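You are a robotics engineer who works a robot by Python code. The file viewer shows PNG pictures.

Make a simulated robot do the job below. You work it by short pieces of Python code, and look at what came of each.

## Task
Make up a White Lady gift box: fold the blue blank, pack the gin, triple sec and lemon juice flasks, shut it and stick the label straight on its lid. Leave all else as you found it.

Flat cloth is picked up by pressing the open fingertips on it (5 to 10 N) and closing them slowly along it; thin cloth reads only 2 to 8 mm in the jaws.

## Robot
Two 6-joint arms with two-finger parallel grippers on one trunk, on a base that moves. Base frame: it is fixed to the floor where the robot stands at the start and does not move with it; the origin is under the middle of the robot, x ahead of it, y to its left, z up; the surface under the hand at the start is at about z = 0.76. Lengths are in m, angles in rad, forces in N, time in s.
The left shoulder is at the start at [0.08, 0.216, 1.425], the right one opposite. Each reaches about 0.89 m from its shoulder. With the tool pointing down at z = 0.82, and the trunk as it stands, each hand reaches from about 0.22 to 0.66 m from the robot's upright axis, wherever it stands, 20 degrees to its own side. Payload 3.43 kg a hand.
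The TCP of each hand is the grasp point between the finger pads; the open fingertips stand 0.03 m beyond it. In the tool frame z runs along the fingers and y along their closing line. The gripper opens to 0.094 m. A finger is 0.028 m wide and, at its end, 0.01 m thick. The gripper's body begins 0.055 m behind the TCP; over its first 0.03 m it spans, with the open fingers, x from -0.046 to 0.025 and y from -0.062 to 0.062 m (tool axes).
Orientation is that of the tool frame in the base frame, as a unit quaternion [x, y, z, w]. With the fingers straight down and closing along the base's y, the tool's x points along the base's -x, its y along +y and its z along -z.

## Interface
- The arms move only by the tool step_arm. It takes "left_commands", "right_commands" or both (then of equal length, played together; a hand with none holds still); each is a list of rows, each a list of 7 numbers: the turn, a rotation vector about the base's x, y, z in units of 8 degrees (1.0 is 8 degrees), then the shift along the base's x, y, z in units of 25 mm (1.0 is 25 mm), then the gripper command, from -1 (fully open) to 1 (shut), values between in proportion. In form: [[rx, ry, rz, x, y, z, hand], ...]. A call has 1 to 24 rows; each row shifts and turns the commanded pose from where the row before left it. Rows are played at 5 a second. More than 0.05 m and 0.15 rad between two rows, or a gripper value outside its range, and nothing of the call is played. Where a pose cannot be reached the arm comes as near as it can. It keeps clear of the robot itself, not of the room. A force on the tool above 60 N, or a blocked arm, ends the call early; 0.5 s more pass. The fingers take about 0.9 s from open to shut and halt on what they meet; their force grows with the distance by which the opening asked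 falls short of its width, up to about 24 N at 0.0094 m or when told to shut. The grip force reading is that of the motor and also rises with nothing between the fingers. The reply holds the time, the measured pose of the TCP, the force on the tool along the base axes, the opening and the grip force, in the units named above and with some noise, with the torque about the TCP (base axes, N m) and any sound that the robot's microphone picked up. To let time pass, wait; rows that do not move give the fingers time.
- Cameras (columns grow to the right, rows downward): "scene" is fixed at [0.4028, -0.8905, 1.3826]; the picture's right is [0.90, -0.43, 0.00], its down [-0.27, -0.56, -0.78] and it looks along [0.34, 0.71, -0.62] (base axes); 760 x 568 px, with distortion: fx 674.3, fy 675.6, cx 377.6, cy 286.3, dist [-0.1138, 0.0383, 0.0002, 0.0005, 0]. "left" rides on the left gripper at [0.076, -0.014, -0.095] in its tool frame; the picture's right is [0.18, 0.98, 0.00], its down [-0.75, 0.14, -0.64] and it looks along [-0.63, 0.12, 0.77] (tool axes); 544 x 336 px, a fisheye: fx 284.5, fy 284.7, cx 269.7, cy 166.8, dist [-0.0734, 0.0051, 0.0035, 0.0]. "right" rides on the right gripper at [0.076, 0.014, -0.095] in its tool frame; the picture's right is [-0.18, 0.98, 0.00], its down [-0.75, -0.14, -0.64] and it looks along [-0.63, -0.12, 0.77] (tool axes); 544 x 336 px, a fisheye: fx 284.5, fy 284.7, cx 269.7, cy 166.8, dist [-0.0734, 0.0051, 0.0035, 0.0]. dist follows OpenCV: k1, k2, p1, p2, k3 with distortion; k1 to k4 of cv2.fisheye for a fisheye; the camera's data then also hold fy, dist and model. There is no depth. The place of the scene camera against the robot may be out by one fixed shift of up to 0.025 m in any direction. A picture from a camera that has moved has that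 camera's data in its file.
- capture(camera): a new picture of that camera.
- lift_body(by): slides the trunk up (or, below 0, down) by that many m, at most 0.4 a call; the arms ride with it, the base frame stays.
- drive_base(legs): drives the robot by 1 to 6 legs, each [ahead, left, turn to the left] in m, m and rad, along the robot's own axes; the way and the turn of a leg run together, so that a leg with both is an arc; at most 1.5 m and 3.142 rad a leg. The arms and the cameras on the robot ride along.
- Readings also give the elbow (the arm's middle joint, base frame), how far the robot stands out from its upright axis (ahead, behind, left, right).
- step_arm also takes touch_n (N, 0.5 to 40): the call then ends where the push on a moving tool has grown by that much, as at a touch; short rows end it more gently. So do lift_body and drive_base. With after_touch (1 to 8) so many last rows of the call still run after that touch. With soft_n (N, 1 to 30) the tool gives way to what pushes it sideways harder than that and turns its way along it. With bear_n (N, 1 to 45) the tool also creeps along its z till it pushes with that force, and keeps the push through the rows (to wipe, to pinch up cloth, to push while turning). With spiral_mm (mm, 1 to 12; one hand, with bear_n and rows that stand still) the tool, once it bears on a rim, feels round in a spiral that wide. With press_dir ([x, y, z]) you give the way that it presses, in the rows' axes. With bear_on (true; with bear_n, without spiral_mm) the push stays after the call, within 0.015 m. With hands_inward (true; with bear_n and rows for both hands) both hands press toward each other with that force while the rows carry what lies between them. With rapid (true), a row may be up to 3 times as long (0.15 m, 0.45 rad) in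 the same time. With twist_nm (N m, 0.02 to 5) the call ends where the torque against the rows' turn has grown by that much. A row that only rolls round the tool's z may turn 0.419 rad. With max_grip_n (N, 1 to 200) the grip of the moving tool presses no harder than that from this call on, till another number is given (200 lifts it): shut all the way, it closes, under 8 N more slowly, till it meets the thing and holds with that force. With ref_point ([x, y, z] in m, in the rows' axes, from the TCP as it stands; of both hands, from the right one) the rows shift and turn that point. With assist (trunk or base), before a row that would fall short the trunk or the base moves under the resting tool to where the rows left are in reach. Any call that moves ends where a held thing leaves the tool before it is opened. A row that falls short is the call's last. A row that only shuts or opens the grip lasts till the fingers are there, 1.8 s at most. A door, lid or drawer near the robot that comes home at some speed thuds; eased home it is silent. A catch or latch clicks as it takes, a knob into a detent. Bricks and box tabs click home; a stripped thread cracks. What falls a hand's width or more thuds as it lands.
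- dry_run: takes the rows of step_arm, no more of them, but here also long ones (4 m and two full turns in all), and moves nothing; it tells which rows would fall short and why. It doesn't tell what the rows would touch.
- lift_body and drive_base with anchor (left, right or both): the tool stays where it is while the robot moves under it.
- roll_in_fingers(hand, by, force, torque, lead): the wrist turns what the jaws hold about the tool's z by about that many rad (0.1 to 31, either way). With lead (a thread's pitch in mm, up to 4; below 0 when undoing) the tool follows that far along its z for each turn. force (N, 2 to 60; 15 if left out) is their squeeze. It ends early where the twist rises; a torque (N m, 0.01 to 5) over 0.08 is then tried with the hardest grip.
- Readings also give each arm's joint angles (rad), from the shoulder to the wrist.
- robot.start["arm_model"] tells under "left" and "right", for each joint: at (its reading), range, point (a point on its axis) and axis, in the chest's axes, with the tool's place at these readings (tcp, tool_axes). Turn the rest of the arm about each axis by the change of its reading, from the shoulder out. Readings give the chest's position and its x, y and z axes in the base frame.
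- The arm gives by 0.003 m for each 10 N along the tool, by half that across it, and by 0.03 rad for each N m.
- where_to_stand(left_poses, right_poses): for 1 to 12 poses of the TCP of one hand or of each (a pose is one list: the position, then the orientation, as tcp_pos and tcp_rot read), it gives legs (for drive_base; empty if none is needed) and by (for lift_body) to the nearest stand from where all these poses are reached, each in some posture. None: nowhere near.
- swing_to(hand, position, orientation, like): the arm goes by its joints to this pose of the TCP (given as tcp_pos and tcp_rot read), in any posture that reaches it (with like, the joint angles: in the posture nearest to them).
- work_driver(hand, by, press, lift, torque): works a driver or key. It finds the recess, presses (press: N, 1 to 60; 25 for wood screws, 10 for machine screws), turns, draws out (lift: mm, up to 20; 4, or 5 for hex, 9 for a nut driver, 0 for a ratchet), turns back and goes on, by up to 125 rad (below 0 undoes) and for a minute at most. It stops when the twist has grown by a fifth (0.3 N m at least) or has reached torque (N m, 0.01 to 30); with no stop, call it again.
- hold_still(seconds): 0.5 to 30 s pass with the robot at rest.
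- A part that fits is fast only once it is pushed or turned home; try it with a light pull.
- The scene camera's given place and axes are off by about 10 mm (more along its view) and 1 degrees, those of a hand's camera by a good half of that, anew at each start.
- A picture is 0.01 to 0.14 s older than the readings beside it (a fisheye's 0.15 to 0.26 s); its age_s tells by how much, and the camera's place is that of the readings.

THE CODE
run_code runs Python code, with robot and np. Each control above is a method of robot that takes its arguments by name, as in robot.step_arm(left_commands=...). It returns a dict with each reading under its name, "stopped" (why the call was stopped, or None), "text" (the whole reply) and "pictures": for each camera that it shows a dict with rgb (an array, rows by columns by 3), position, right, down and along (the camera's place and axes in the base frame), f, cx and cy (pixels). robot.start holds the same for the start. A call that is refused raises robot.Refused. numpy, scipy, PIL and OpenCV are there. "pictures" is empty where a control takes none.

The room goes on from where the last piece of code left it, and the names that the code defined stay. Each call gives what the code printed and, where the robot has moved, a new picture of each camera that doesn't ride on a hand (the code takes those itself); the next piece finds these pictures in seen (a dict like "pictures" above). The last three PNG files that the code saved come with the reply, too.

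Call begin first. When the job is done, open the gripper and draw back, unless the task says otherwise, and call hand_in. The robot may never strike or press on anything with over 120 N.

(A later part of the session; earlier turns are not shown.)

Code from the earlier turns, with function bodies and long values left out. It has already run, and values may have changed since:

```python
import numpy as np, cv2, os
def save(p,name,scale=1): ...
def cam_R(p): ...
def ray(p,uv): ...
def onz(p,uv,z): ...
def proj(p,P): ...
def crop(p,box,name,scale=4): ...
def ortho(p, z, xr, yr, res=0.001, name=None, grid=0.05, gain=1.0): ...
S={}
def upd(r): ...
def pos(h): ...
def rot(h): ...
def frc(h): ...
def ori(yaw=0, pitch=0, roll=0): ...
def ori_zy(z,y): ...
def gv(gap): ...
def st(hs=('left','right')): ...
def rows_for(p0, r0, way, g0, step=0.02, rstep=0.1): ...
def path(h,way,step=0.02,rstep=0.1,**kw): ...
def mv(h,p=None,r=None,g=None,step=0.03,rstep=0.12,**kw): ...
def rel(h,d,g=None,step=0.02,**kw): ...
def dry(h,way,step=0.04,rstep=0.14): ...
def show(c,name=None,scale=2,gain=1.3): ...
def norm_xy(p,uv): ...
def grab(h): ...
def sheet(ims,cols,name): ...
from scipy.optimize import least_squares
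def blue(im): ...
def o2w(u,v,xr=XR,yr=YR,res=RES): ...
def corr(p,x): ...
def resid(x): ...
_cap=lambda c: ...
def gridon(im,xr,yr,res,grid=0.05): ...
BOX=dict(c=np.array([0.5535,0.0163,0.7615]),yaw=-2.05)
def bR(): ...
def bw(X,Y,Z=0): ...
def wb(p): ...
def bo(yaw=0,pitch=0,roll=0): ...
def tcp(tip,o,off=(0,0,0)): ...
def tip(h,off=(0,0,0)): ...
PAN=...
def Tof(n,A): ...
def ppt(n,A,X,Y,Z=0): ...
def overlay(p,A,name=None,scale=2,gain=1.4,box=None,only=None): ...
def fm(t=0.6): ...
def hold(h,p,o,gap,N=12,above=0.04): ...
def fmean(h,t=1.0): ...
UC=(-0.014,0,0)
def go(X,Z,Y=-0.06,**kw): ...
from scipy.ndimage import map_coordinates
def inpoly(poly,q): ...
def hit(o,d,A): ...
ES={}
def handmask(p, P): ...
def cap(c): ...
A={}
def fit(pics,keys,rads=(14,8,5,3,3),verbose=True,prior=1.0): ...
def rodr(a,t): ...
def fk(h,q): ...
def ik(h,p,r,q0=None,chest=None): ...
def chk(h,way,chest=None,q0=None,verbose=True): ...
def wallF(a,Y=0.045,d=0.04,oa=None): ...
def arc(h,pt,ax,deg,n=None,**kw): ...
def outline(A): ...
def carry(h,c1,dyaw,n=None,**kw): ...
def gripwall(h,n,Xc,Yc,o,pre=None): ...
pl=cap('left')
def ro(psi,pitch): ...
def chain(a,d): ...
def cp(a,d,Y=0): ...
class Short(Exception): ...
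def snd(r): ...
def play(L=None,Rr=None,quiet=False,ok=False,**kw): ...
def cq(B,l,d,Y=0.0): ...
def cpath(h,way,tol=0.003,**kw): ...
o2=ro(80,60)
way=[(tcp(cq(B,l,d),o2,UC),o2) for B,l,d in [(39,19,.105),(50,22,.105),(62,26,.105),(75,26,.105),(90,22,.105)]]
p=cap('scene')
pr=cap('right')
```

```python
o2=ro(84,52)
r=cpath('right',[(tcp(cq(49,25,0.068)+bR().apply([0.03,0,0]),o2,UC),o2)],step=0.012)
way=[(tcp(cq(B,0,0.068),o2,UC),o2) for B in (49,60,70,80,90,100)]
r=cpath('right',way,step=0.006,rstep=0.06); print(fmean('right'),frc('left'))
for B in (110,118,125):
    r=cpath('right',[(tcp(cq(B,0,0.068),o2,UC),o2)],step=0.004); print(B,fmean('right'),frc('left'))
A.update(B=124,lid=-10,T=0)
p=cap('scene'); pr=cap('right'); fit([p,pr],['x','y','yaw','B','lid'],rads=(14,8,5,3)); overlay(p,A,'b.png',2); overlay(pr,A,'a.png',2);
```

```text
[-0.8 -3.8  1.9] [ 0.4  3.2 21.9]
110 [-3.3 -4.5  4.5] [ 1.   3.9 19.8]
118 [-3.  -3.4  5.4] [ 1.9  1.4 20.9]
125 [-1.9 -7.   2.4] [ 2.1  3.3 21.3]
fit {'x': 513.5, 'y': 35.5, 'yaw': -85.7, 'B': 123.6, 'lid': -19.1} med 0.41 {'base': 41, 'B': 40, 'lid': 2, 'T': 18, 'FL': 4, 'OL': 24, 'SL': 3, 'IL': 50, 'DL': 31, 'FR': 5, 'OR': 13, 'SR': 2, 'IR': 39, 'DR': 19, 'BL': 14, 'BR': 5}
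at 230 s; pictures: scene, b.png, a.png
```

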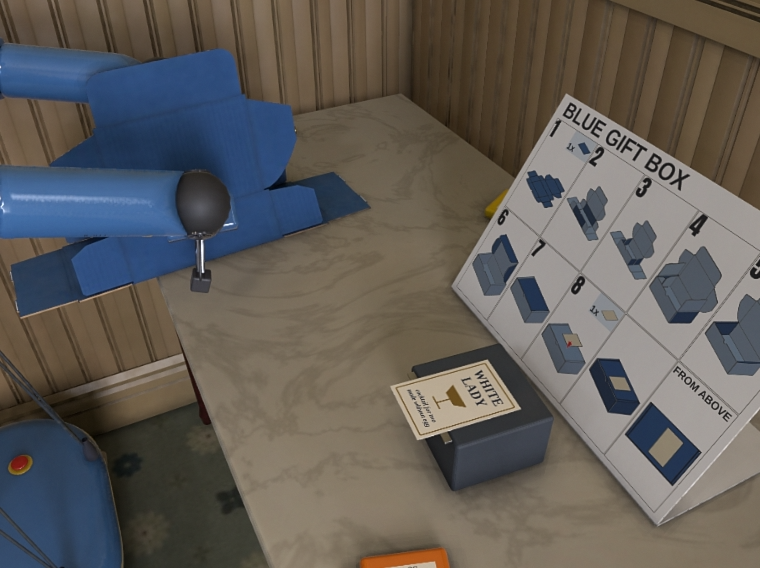

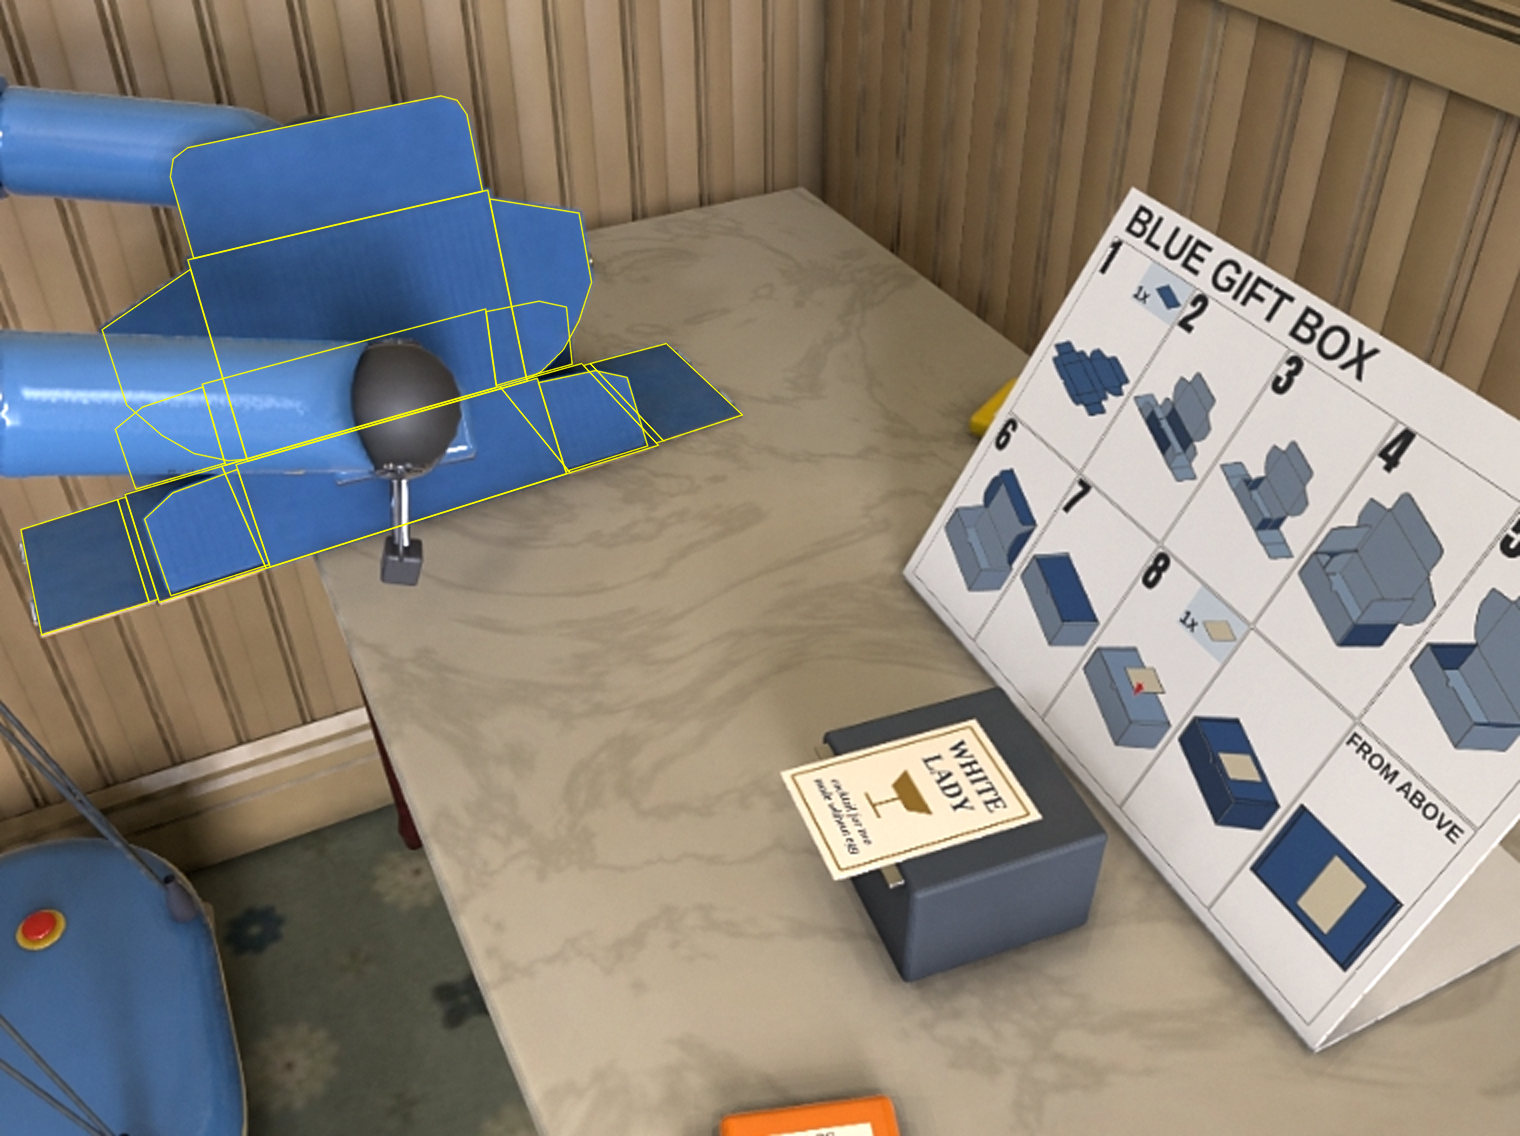

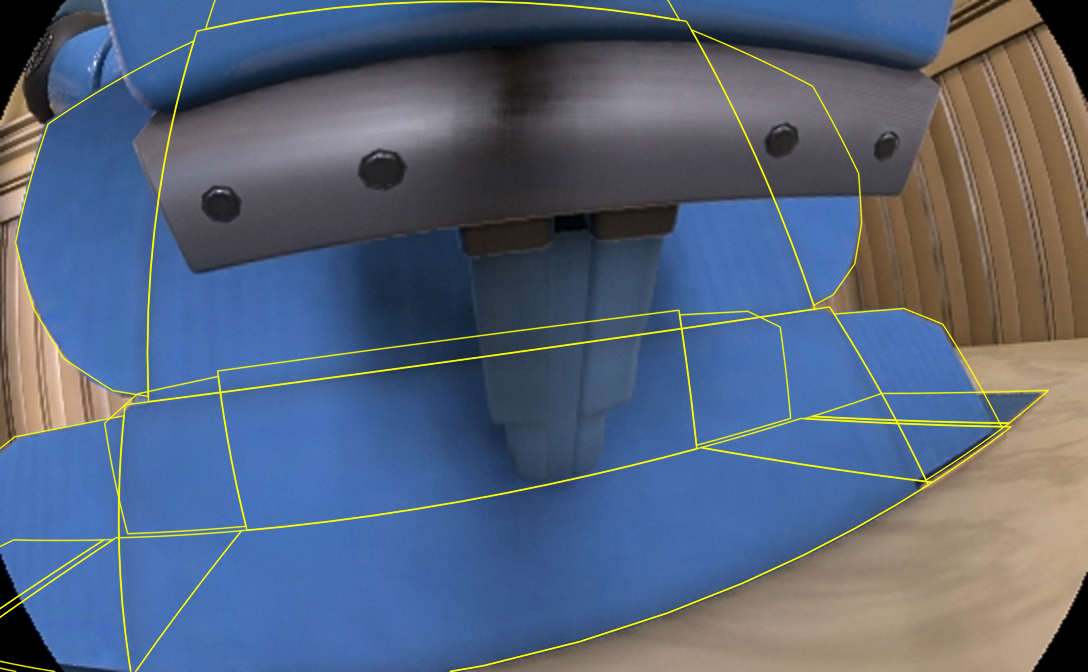

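```python
piv=tip('left',(-0.014,0,0)); axL=rot('left').apply([0,1,0]); print(axL,bR().apply([0,1,0]))
for k in range(3):
    r=arc('left',piv,axL,5.5,n=4,bear_n=20,bear_on=True,press_dir=[0,0,-1]); print(fmean('right'),frc('left'),S['left_ft_torque'])
    A['lid']-=7
    p=cap('scene'); pr=cap('right'); fit([p,pr],['x','y','yaw','B','lid','T'],rads=(10,5,3))
    if np.linalg.norm(frc('right'))>12: break
overlay(p,A,'b.png',2);
```

```text
[ 0.99995006 -0.00989274  0.00142038] [0.997131  0.0756952 0.       ]
[-0.3 -5.7  3.3] [ 1.8  5.2 20.6] [-0.11, 0.19, 0.03]
fit {'x': 513.5, 'y': 35.3, 'yaw': -85.6, 'B': 123.9, 'lid': -25.6, 'T': -5.1} med 0.34 {'base': 41, 'B': 40, 'lid': 2, 'T': 19, 'FL': 4, 'OL': 24, 'SL': 3, 'IL': 49, 'DL': 31, 'FR': 4, 'OR': 13, 'SR': 2, 'IR': 39, 'DR': 18, 'BL': 14, 'BR': 5}
[-2.  -6.7  3.2] [ 2.7  5.6 21. ] [0.01, 0.15, -0.05]
fit {'x': 513.4, 'y': 35.2, 'yaw': -85.6, 'B': 124.0, 'lid': -33.4, 'T': -3.4} med 0.33 {'base': 41, 'B': 40, 'lid': 2, 'T': 20, 'FL': 3, 'OL': 24, 'SL': 3, 'IL': 49, 'DL': 31, 'FR': 4, 'OR': 13, 'SR': 2, 'IR': 39, 'DR': 17, 'BL': 14, 'BR': 5}
[-1.6 -6.5  3.8] [ 1.9  5.1 20.6] [0.08, 0.15, -0.02]
fit {'x': 513.2, 'y': 35.2, 'yaw': -85.6, 'B': 124.0, 'lid': -42.4, 'T': -2.0} med 0.33 {'base': 41, 'B': 40, 'lid': 2, 'T': 21, 'FL': 3, 'OL': 24, 'SL': 3, 'IL': 50, 'DL': 32, 'FR': 4, 'OR': 12, 'SR': 2, 'IR': 39, 'DR': 15, 'BL': 14, 'BR': 5}
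at 236 s; pictures: scene, b.png
```

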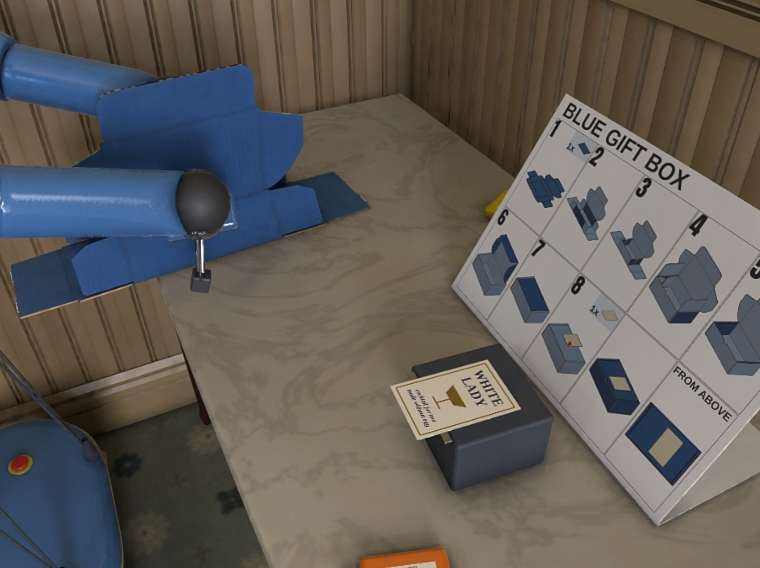

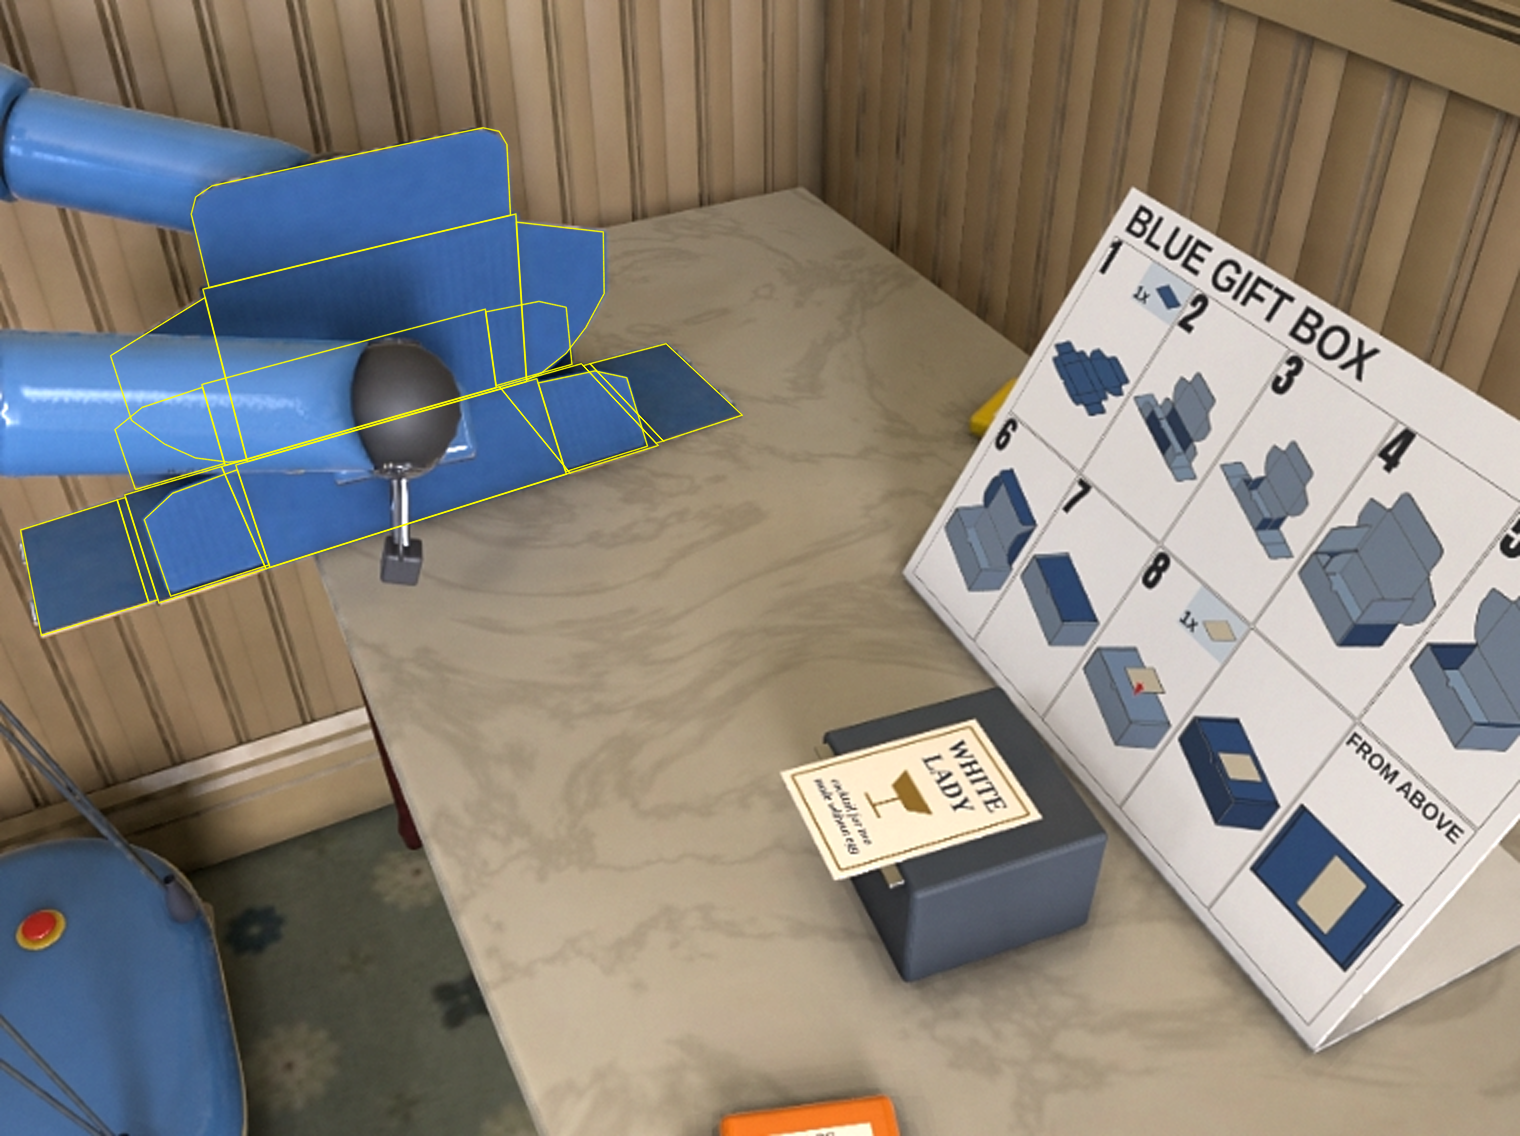

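```python
r=arc('left',piv,axL,5.5,n=4,bear_n=20,bear_on=True,press_dir=[0,0,-1]); print(fmean('right'),frc('left'))
A['lid']-=8; p=cap('scene'); pr=cap('right'); fit([p,pr],['B','lid'],rads=(10,5,3))
r=arc('left',piv,axL,-22,n=10,bear_n=20,bear_on=True,press_dir=[0,0,-1])
way=[(tcp(cq(B,0,0.068),o2,UC),o2) for B in (110,95,85)]+[(tcp(bw(0.17,0,0.07),o2,UC),o2)]
r=cpath('right',way,step=0.008)
A.update(B=88,lid=-17,T=0)
p=cap('scene'); pr=cap('right'); fit([p,pr],['x','y','yaw','B','lid','T'],rads=(14,8,5,3)); overlay(p,A,'b.png',2); overlay(pr,A,'a.png',2);
```

```text
[-1.2 -6.8  3.9] [ 4.7  6.  19.4]
fit {'B': 124.1, 'lid': -50.9} med 0.33 {'base': 41, 'B': 40, 'lid': 2, 'T': 23, 'FL': 2, 'OL': 24, 'SL': 3, 'IL': 50, 'DL': 32, 'FR': 4, 'OR': 12, 'SR': 2, 'IR': 39, 'DR': 10, 'BL': 14, 'BR': 5}
fit {'x': 514.1, 'y': 24.7, 'yaw': -86.0, 'B': 103.1, 'lid': -35.9, 'T': -0.8} med 0.67 {'base': 41, 'B': 42, 'lid': 3, 'T': 28, 'OL': 18, 'SL': 2, 'IL': 50, 'DL': 33, 'OR': 22, 'SR': 2, 'IR': 43, 'DR': 17, 'BL': 14, 'BR': 13}
at 245 s; pictures: scene, b.png, a.png
```

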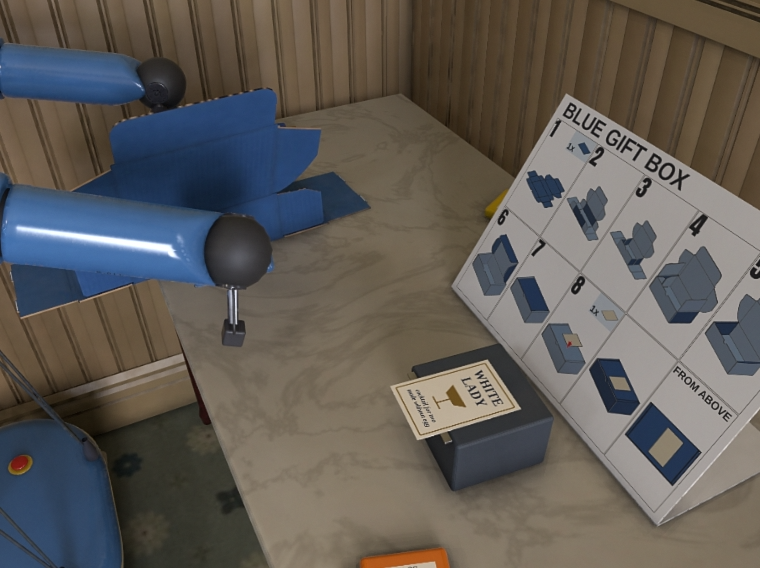

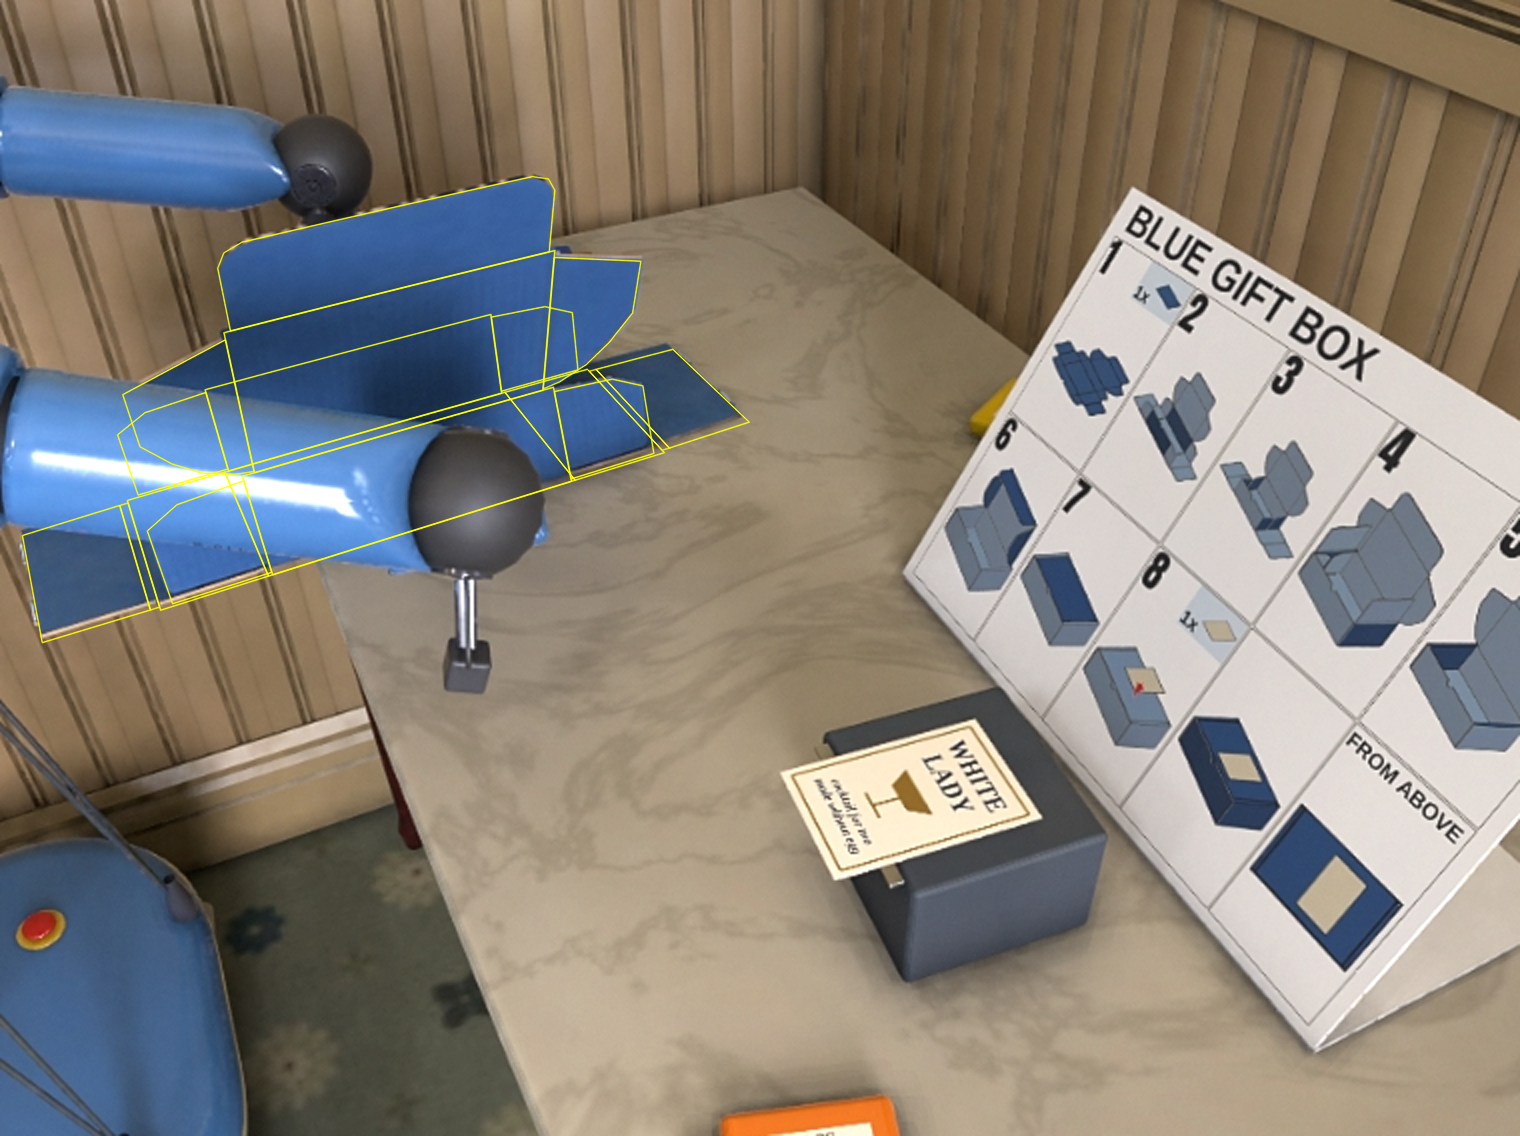

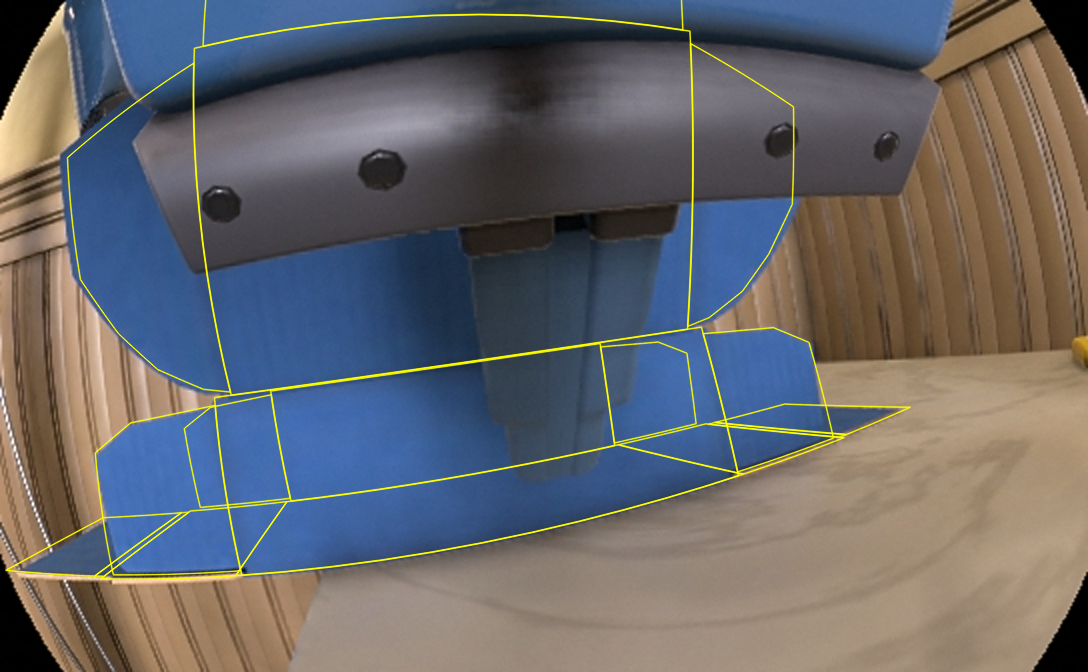

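```python
r=cpath('right',[(pos('right')+[0,-0.10,0.03],ro(70,45)),((0.36,-0.24,0.90),ro(45,35))],step=0.02)
BOX['c'][:2]=(0.5133,0.0353); BOX['yaw']=-85.6; A.update(B=95,lid=-28,T=0)
p=cap('scene'); pr=cap('right'); pl=cap('left'); fit([p,pr,pl],['B','lid','T','F'],rads=(14,8,5,3)); fit([p,pr,pl],['x','y','yaw','B','lid','T','F'],rads=(3,3)); overlay(p,A,'b.png',3,box=(0,50,420,350)); overlay(pr,A,'a.png',2);overlay(pl,A,'c.png',2);
```

```text
>> right hand out of reach, approached as far as the arm can: row 15 (row 15: the arm would meet the robot's body; short by 0.009 m and 0.017 rad)
left p [0.5099 0.0812 0.792 ] z [-0. -0. -1.] y [ 1.   -0.01  0.  ] F [-0.4, 0.6, 20.4] gap 0.0873 gf 0.0 q [-0.3   0.31  0.    1.07  0.   -1.38 -1.28]
right p [ 0.3685 -0.2414  0.8965] z [ 0.41  0.42 -0.81] y [-0.72  0.69 -0.  ] F [1.2, 0.2, -0.6] gap 0.0 gf 18.9 q [ 0.49 -0.33  0.    2.    0.6  -1.49 -1.3 ]
Traceback (most recent call last):
  File "code34", line 2, in <module>
    r=cpath('right',[(pos('right')+[0,-0.10,0.03],ro(70,45)),((0.36,-0.24,0.90),ro(45,35))],step=0.02)
  File "code30", line 9, in cpath
    return path(h,way,**kw)
  File "code3", line 57, in path
    return play(L=rows,**kw) if h=='left' else play(Rr=rows,**kw)
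                                               ~~~~^^^^^^^^^^^^^^
  File "code24", line 19, in play
    if 'out of reach' in r['text'] and not ok: st(); raise Short('fell short')
                                                     ^^^^^^^^^^^^^^^^^^^^^^^^^
Short: fell short
at 249 s; pictures: scene
```

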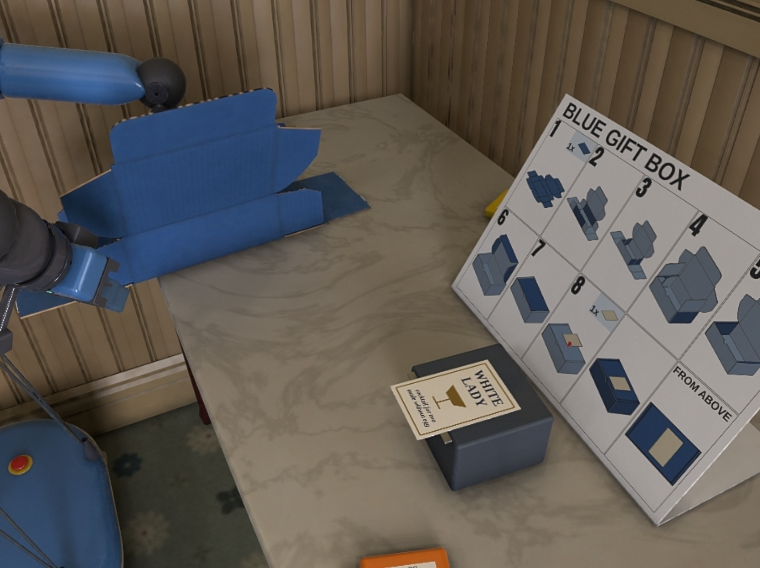

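```python
BOX['c'][:2]=(0.5133,0.0353); BOX['yaw']=-85.6; A.update(B=92,lid=-26,T=0)
p=cap('scene'); pr=cap('right'); pl=cap('left'); fit([p,pr,pl],['B','lid','T','F'],rads=(14,8,5,3)); fit([p,pr,pl],['x','y','yaw','B','lid','T','F'],rads=(3,3)); overlay(p,A,'b.png',3,box=(0,50,420,350)); overlay(pr,A,'a.png',2);overlay(pl,A,'c.png',2);
```

```text
fit {'B': 96.1, 'lid': -30.0, 'T': 0.5, 'F': 87.9} med 0.34 {'base': 63, 'B': 50, 'lid': 2, 'T': 29, 'OL': 22, 'SL': 1, 'IL': 54, 'DL': 23, 'IR': 45, 'DR': 14, 'F': 14, 'FR': 17, 'OR': 20, 'SR': 2, 'FL': 2}
fit {'x': 512.5, 'y': 37.7, 'yaw': -85.8, 'B': 93.1, 'lid': -26.8, 'T': 0.2, 'F': 89.6} med 0.6 {'base': 79, 'B': 50, 'lid': 2, 'T': 29, 'OL': 22, 'SL': 1, 'IL': 55, 'DL': 23, 'IR': 45, 'DR': 14, 'F': 30, 'FR': 17, 'OR': 20, 'SR': 2, 'FL': 2}
at 249 s; pictures: b.png, a.png, c.png
```

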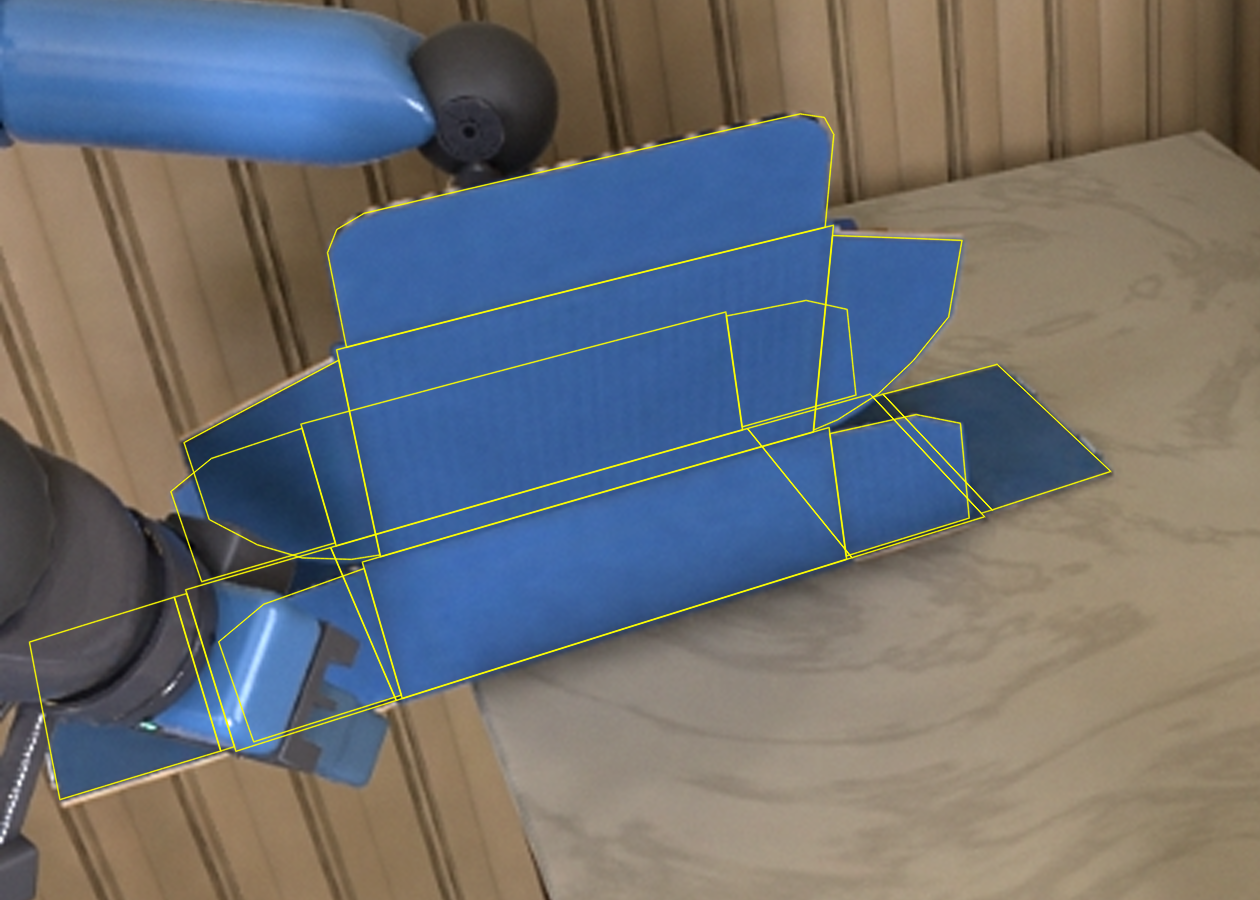

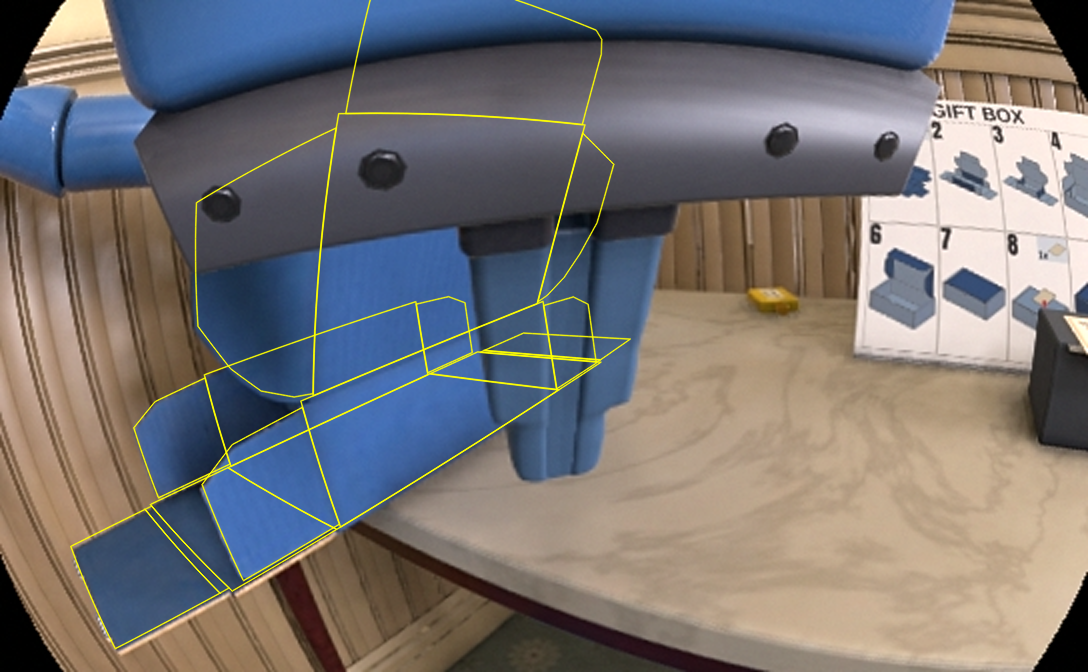

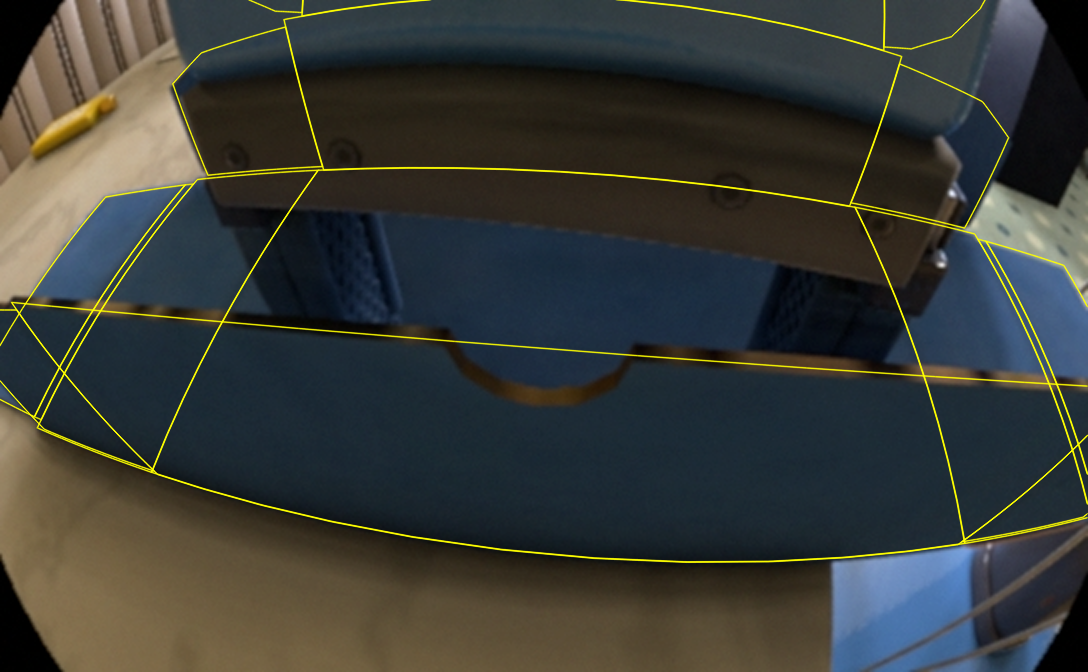

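```python
import inspect
TH=0.003
def side(n,A,p):
    Rr,t=Tof(n,A); return np.sign(Rr.inv().apply(np.array(p['position'])-t)[2])*TH/2
def fit(pics,keys,rads=(14,8,5,3,3),verbose=True,prior=1.0):
    def get(): return np.array([BOX['c'][0]*1000 if k=='x' else BOX['c'][1]*1000 if k=='y' else BOX['c'][2]*1000 if k=='z' else BOX['yaw'] if k=='yaw' else A.get(k,0) for k in keys],float)
    def put(v):
        for k,a in zip(keys,v):
            if k in ('x','y','z'): BOX['c']['xyz'.index(k)]=a/1000
            elif k=='yaw': BOX['yaw']=a
            else: A[k]=a
    v0=get()
    for rad in rads:
        M=[]
        for p in pics:
            b=cv2.GaussianBlur(blue(p['rgb']),(0,0),0.7); Hh,Ww=b.shape; o=np.array(p['position'])
            for n in PAN:
                Rr,t=Tof(n,A); pl_,tg=ES[n]; P=Rr.apply(pl_)+t; pl2=pl_+[0,0,side(n,A,p)]
                uv=proj(p,P); tv=proj(p,P+Rr.apply(tg)*0.001)-uv; tv/=np.linalg.norm(tv,axis=1)[:,None]+1e-9; nv=np.c_[tv[:,1],-tv[:,0]]
                ok=(uv[:,0]>5)&(uv[:,0]<Ww-5)&(uv[:,1]>5)&(uv[:,1]<Hh-5)&(((P-o)@np.array(p['along']))>0.01)
                if p['model']=='fisheye': ok&=np.hypot(uv[:,0]-270,uv[:,1]-167)<268
                if not ok.any(): continue
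                uv[~ok]=(Ww/2,Hh/2)
                h1=np.isfinite(hit(o,ray(p,uv+nv*0.7),A))|np.isfinite(hit(o,ray(p,uv+nv*4),A)); h2=np.isfinite(hit(o,ray(p,uv-nv*0.7),A))|np.isfinite(hit(o,ray(p,uv-nv*4),A))
                ok&=(h1!=h2)&~handmask(p,P); nv[h1]*=-1
                uv=proj(p,Rr.apply(pl2)+t)
                ss=np.arange(-rad-2,rad+2.01,0.5)
                for i in np.where(ok)[0]:
                    q=uv[i]+ss[:,None]*nv[i]; pr_=map_coordinates(b,[q[:,1],q[:,0]],order=1,mode='nearest')
                    sc=pr_[:-8]-pr_[8:]; good=(pr_[:-8]>0.12)&(pr_[8:]<0.05)
                    sc=np.where(good,sc,0); k=np.argmax(sc*(1-0.3*abs(ss[4:-4])/rad))
                    if sc[k]<0.15: continue
                    mid=(pr_[k]+pr_[k+8])/2; seg=pr_[k:k+9]; j=np.argmax(seg<mid); s0=ss[k+j-1]+0.5*(seg[j-1]-mid)/(seg[j-1]-seg[j])
                    M.append((id(p),n,pl2[i],uv[i]+s0*nv[i],nv[i]))
        grp={}
        for m in M: grp.setdefault((m[0],m[1]),[]).append(m)
        pd={id(p):p for p in pics}
        gs=[(pd[k[0]],k[1],np.array([m[2] for m in g]),np.array([m[3] for m in g]),np.array([m[4] for m in g])) for k,g in grp.items()]
        def f(v):
            put(v); out=[(v-v0)*0.03*prior]
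            for p,n,pl_,uv,nv in gs:
                Rr,t=Tof(n,A); out.append(((proj(p,Rr.apply(pl_)+t)-uv)*nv).sum(1)*(1 if p['model']!='fisheye' else 0.7))
            return np.concatenate(out)
        off=1000.0
        s=least_squares(lambda v:f(v-off),get()+off,loss='cauchy',f_scale=max(1,rad/3),diff_step=1e-6,max_nfev=15); put(s.x-off)
    if verbose:
        cnt={}
        for m in M: cnt[m[1]]=cnt.get(m[1],0)+1
        print('fit',{k:round(float(a),1) for k,a in zip(keys,get())},'med',round(float(np.median(abs(s.fun[len(keys):]))),2),cnt)
BOX['c'][2]=0.760
P3=[p,pr,pl]
fit(P3,['x','y','z','yaw','B','lid','T','F'],rads=(5,3,3))
r=cpath('right',[((0.48,-0.30,0.90),ro(45,30)),((0.62,-0.27,0.88),ro(90,25))],step=0.025)
pr2=cap('right'); p2=cap('scene')
fit(P3+[pr2,p2],['x','y','z','yaw','B','lid','T','F','OR','OL'],rads=(5,3,3)); overlay(pr2,A,'a.png',2.5);
```

```text
fit {'x': 512.9, 'y': 37.1, 'z': 759.4, 'yaw': -85.8, 'B': 95.4, 'lid': -27.8, 'T': -1.3, 'F': 91.0} med 0.41 {'base': 79, 'B': 50, 'lid': 2, 'T': 28, 'OL': 22, 'SL': 1, 'IL': 54, 'DL': 22, 'IR': 46, 'DR': 14, 'F': 30, 'FR': 17, 'OR': 20, 'SR': 2, 'FL': 2}
fit {'x': 512.4, 'y': 37.1, 'z': 759.5, 'yaw': -85.9, 'B': 94.8, 'lid': -27.2, 'T': -1.3, 'F': 90.9, 'OR': -0.4, 'OL': 0.4} med 0.32 {'base': 137, 'B': 107, 'lid': 4, 'T': 39, 'OL': 22, 'SL': 1, 'IL': 61, 'DL': 22, 'IR': 111, 'DR': 27, 'F': 30, 'FR': 27, 'OR': 44, 'SR': 5, 'FL': 4, 'BR': 11}
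at 252 s; pictures: scene, a.png
```

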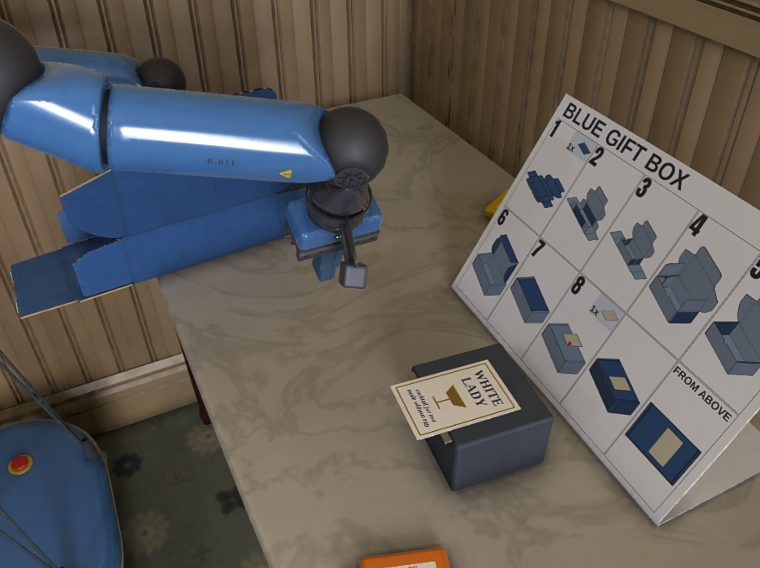

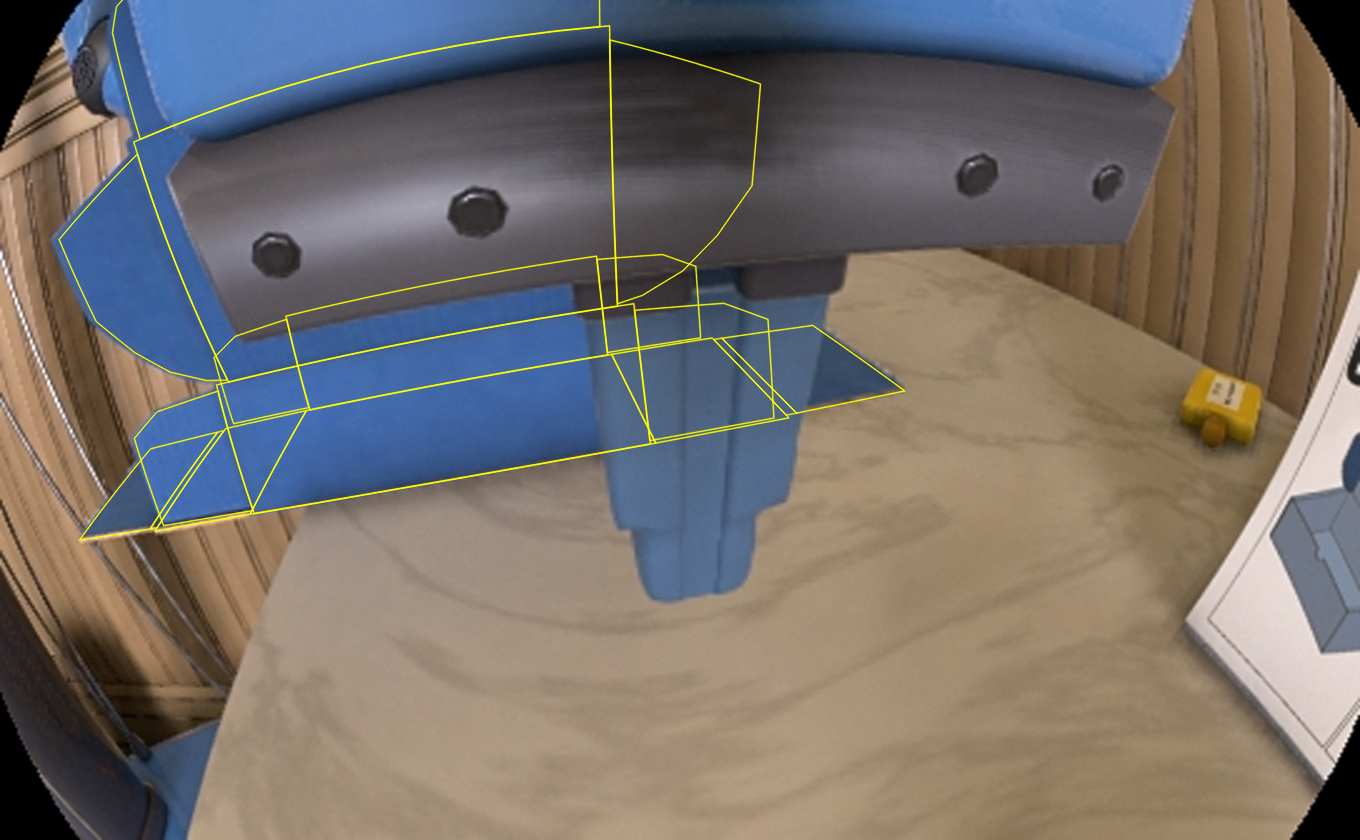

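```python
PARKR=((0.34,-0.42,0.82),ro(45,55))
r=cpath('right',[((0.52,-0.36,0.90),ro(60,30)),((0.40,-0.42,0.88),ro(45,42)),PARKR],step=0.025)
r=rel('left',(0,0,0.012),step=0.006)
r=hold('left',bw(0.012,0.005,0.002),bo(0),0.088,N=18,above=0.012); st(['left'])
def look(keys,rads=(10,5,3),cams=('scene','right'),**kw):
    P=[cap(c) for c in cams]; fit(P,keys,rads,**kw); return P
P=look(['x','y','yaw','B','lid'])
piv=tip('left',(-0.014,0,0)); axL=rot('left').apply([0,1,0]); tot=0
for k in range(4):
    r=arc('left',piv,axL,6,n=4,bear_n=18,bear_on=True,press_dir=[0,0,-1]); tot+=6; print(tot,frc('left'),S['left_ft_torque'])
    A['B']-=5 if k else 2
    P=look(['B','lid'],rads=(14,8,4,3))
overlay(P[0],A,'b.png',3,box=(0,50,420,350)); overlay(P[1],A,'a.png',2);
```

```text
left p [0.5199 0.026  0.7928] z [-0.  0. -1.] y [ 1.    0.07 -0.  ] F [-5.7, 3.3, 19.6] gap 0.0876 gf 0.2 q [-0.41  0.42  0.    0.91  0.   -1.33 -1.09]
fit {'x': 512.3, 'y': 37.4, 'yaw': -85.8, 'B': 93.5, 'lid': -25.8} med 0.28 {'base': 71, 'B': 66, 'lid': 3, 'T': 26, 'OL': 19, 'SL': 1, 'IL': 38, 'DL': 27, 'FR': 26, 'OR': 30, 'SR': 9, 'IR': 75, 'DR': 26, 'BL': 4, 'BR': 7}
6 [-6.1  4.6 22.2] [-0.05, 0.08, -0.01]
fit {'B': 93.7, 'lid': -26.2} med 0.27 {'base': 71, 'B': 66, 'lid': 3, 'T': 26, 'OL': 19, 'SL': 1, 'IL': 38, 'DL': 26, 'FR': 26, 'OR': 30, 'SR': 9, 'IR': 75, 'DR': 26, 'BL': 4, 'BR': 7}
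12 [-5.9  4.4 20.9] [0.04, 0.05, 0.02]
fit {'B': 92.7, 'lid': -26.2} med 0.25 {'base': 71, 'B': 66, 'lid': 3, 'T': 25, 'OL': 19, 'SL': 1, 'IL': 38, 'DL': 26, 'FR': 26, 'OR': 30, 'SR': 9, 'IR': 75, 'DR': 26, 'BL': 4, 'BR': 7}
18 [-6.5  5.9 23.1] [0.07, 0.03, 0.0]
fit {'B': 83.1, 'lid': -25.5} med 0.29 {'base': 71, 'F': 6, 'B': 66, 'lid': 1, 'T': 25, 'OL': 19, 'SL': 1, 'IL': 33, 'DL': 21, 'FR': 34, 'OR': 30, 'SR': 9, 'IR': 75, 'BL': 2, 'BR': 7, 'DR': 13}
  >> left hand out of reach, approached as far as the arm can: row 2 (row 2: the arm is stretched; short by 0.0 m and 0.0 rad)
left p [0.521  0.0126 0.7956] z [-0.03  0.35 -0.94] y [1.   0.07 0.  ] F [-3.3, 5.9, 19.1] gap 0.0873 gf 0.0 q [-0.55  0.74  0.    0.28 -0.3  -1.25 -0.82]
right p [ 0.3387 -0.4212  0.8193] z [ 0.58  0.58 -0.57] y [-0.71  0.71 -0.  ] F [0.3, 0.4, -0.5] gap 0.0 gf 19.4 q [ 1.16  0.07  0.    1.2   0.87 -1.69 -2.04]
Traceback (most recent call last):
  File "code37", line 11, in <module>
    r=arc('left',piv,axL,6,n=4,bear_n=18,bear_on=True,press_dir=[0,0,-1]); tot+=6; print(tot,frc('left'),S['left_ft_torque'])
  File "code18", line 9, in arc
    return path(h,way,**kw)
  File "code3", line 57, in path
    return play(L=rows,**kw) if h=='left' else play(Rr=rows,**kw)
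           ~~~~^^^^^^^^^^^^^
  File "code24", line 19, in play
    if 'out of reach' in r['text'] and not ok: st(); raise Short('fell short')
                                                     ^^^^^^^^^^^^^^^^^^^^^^^^^
Short: fell short
at 263 s; pictures: scene
```

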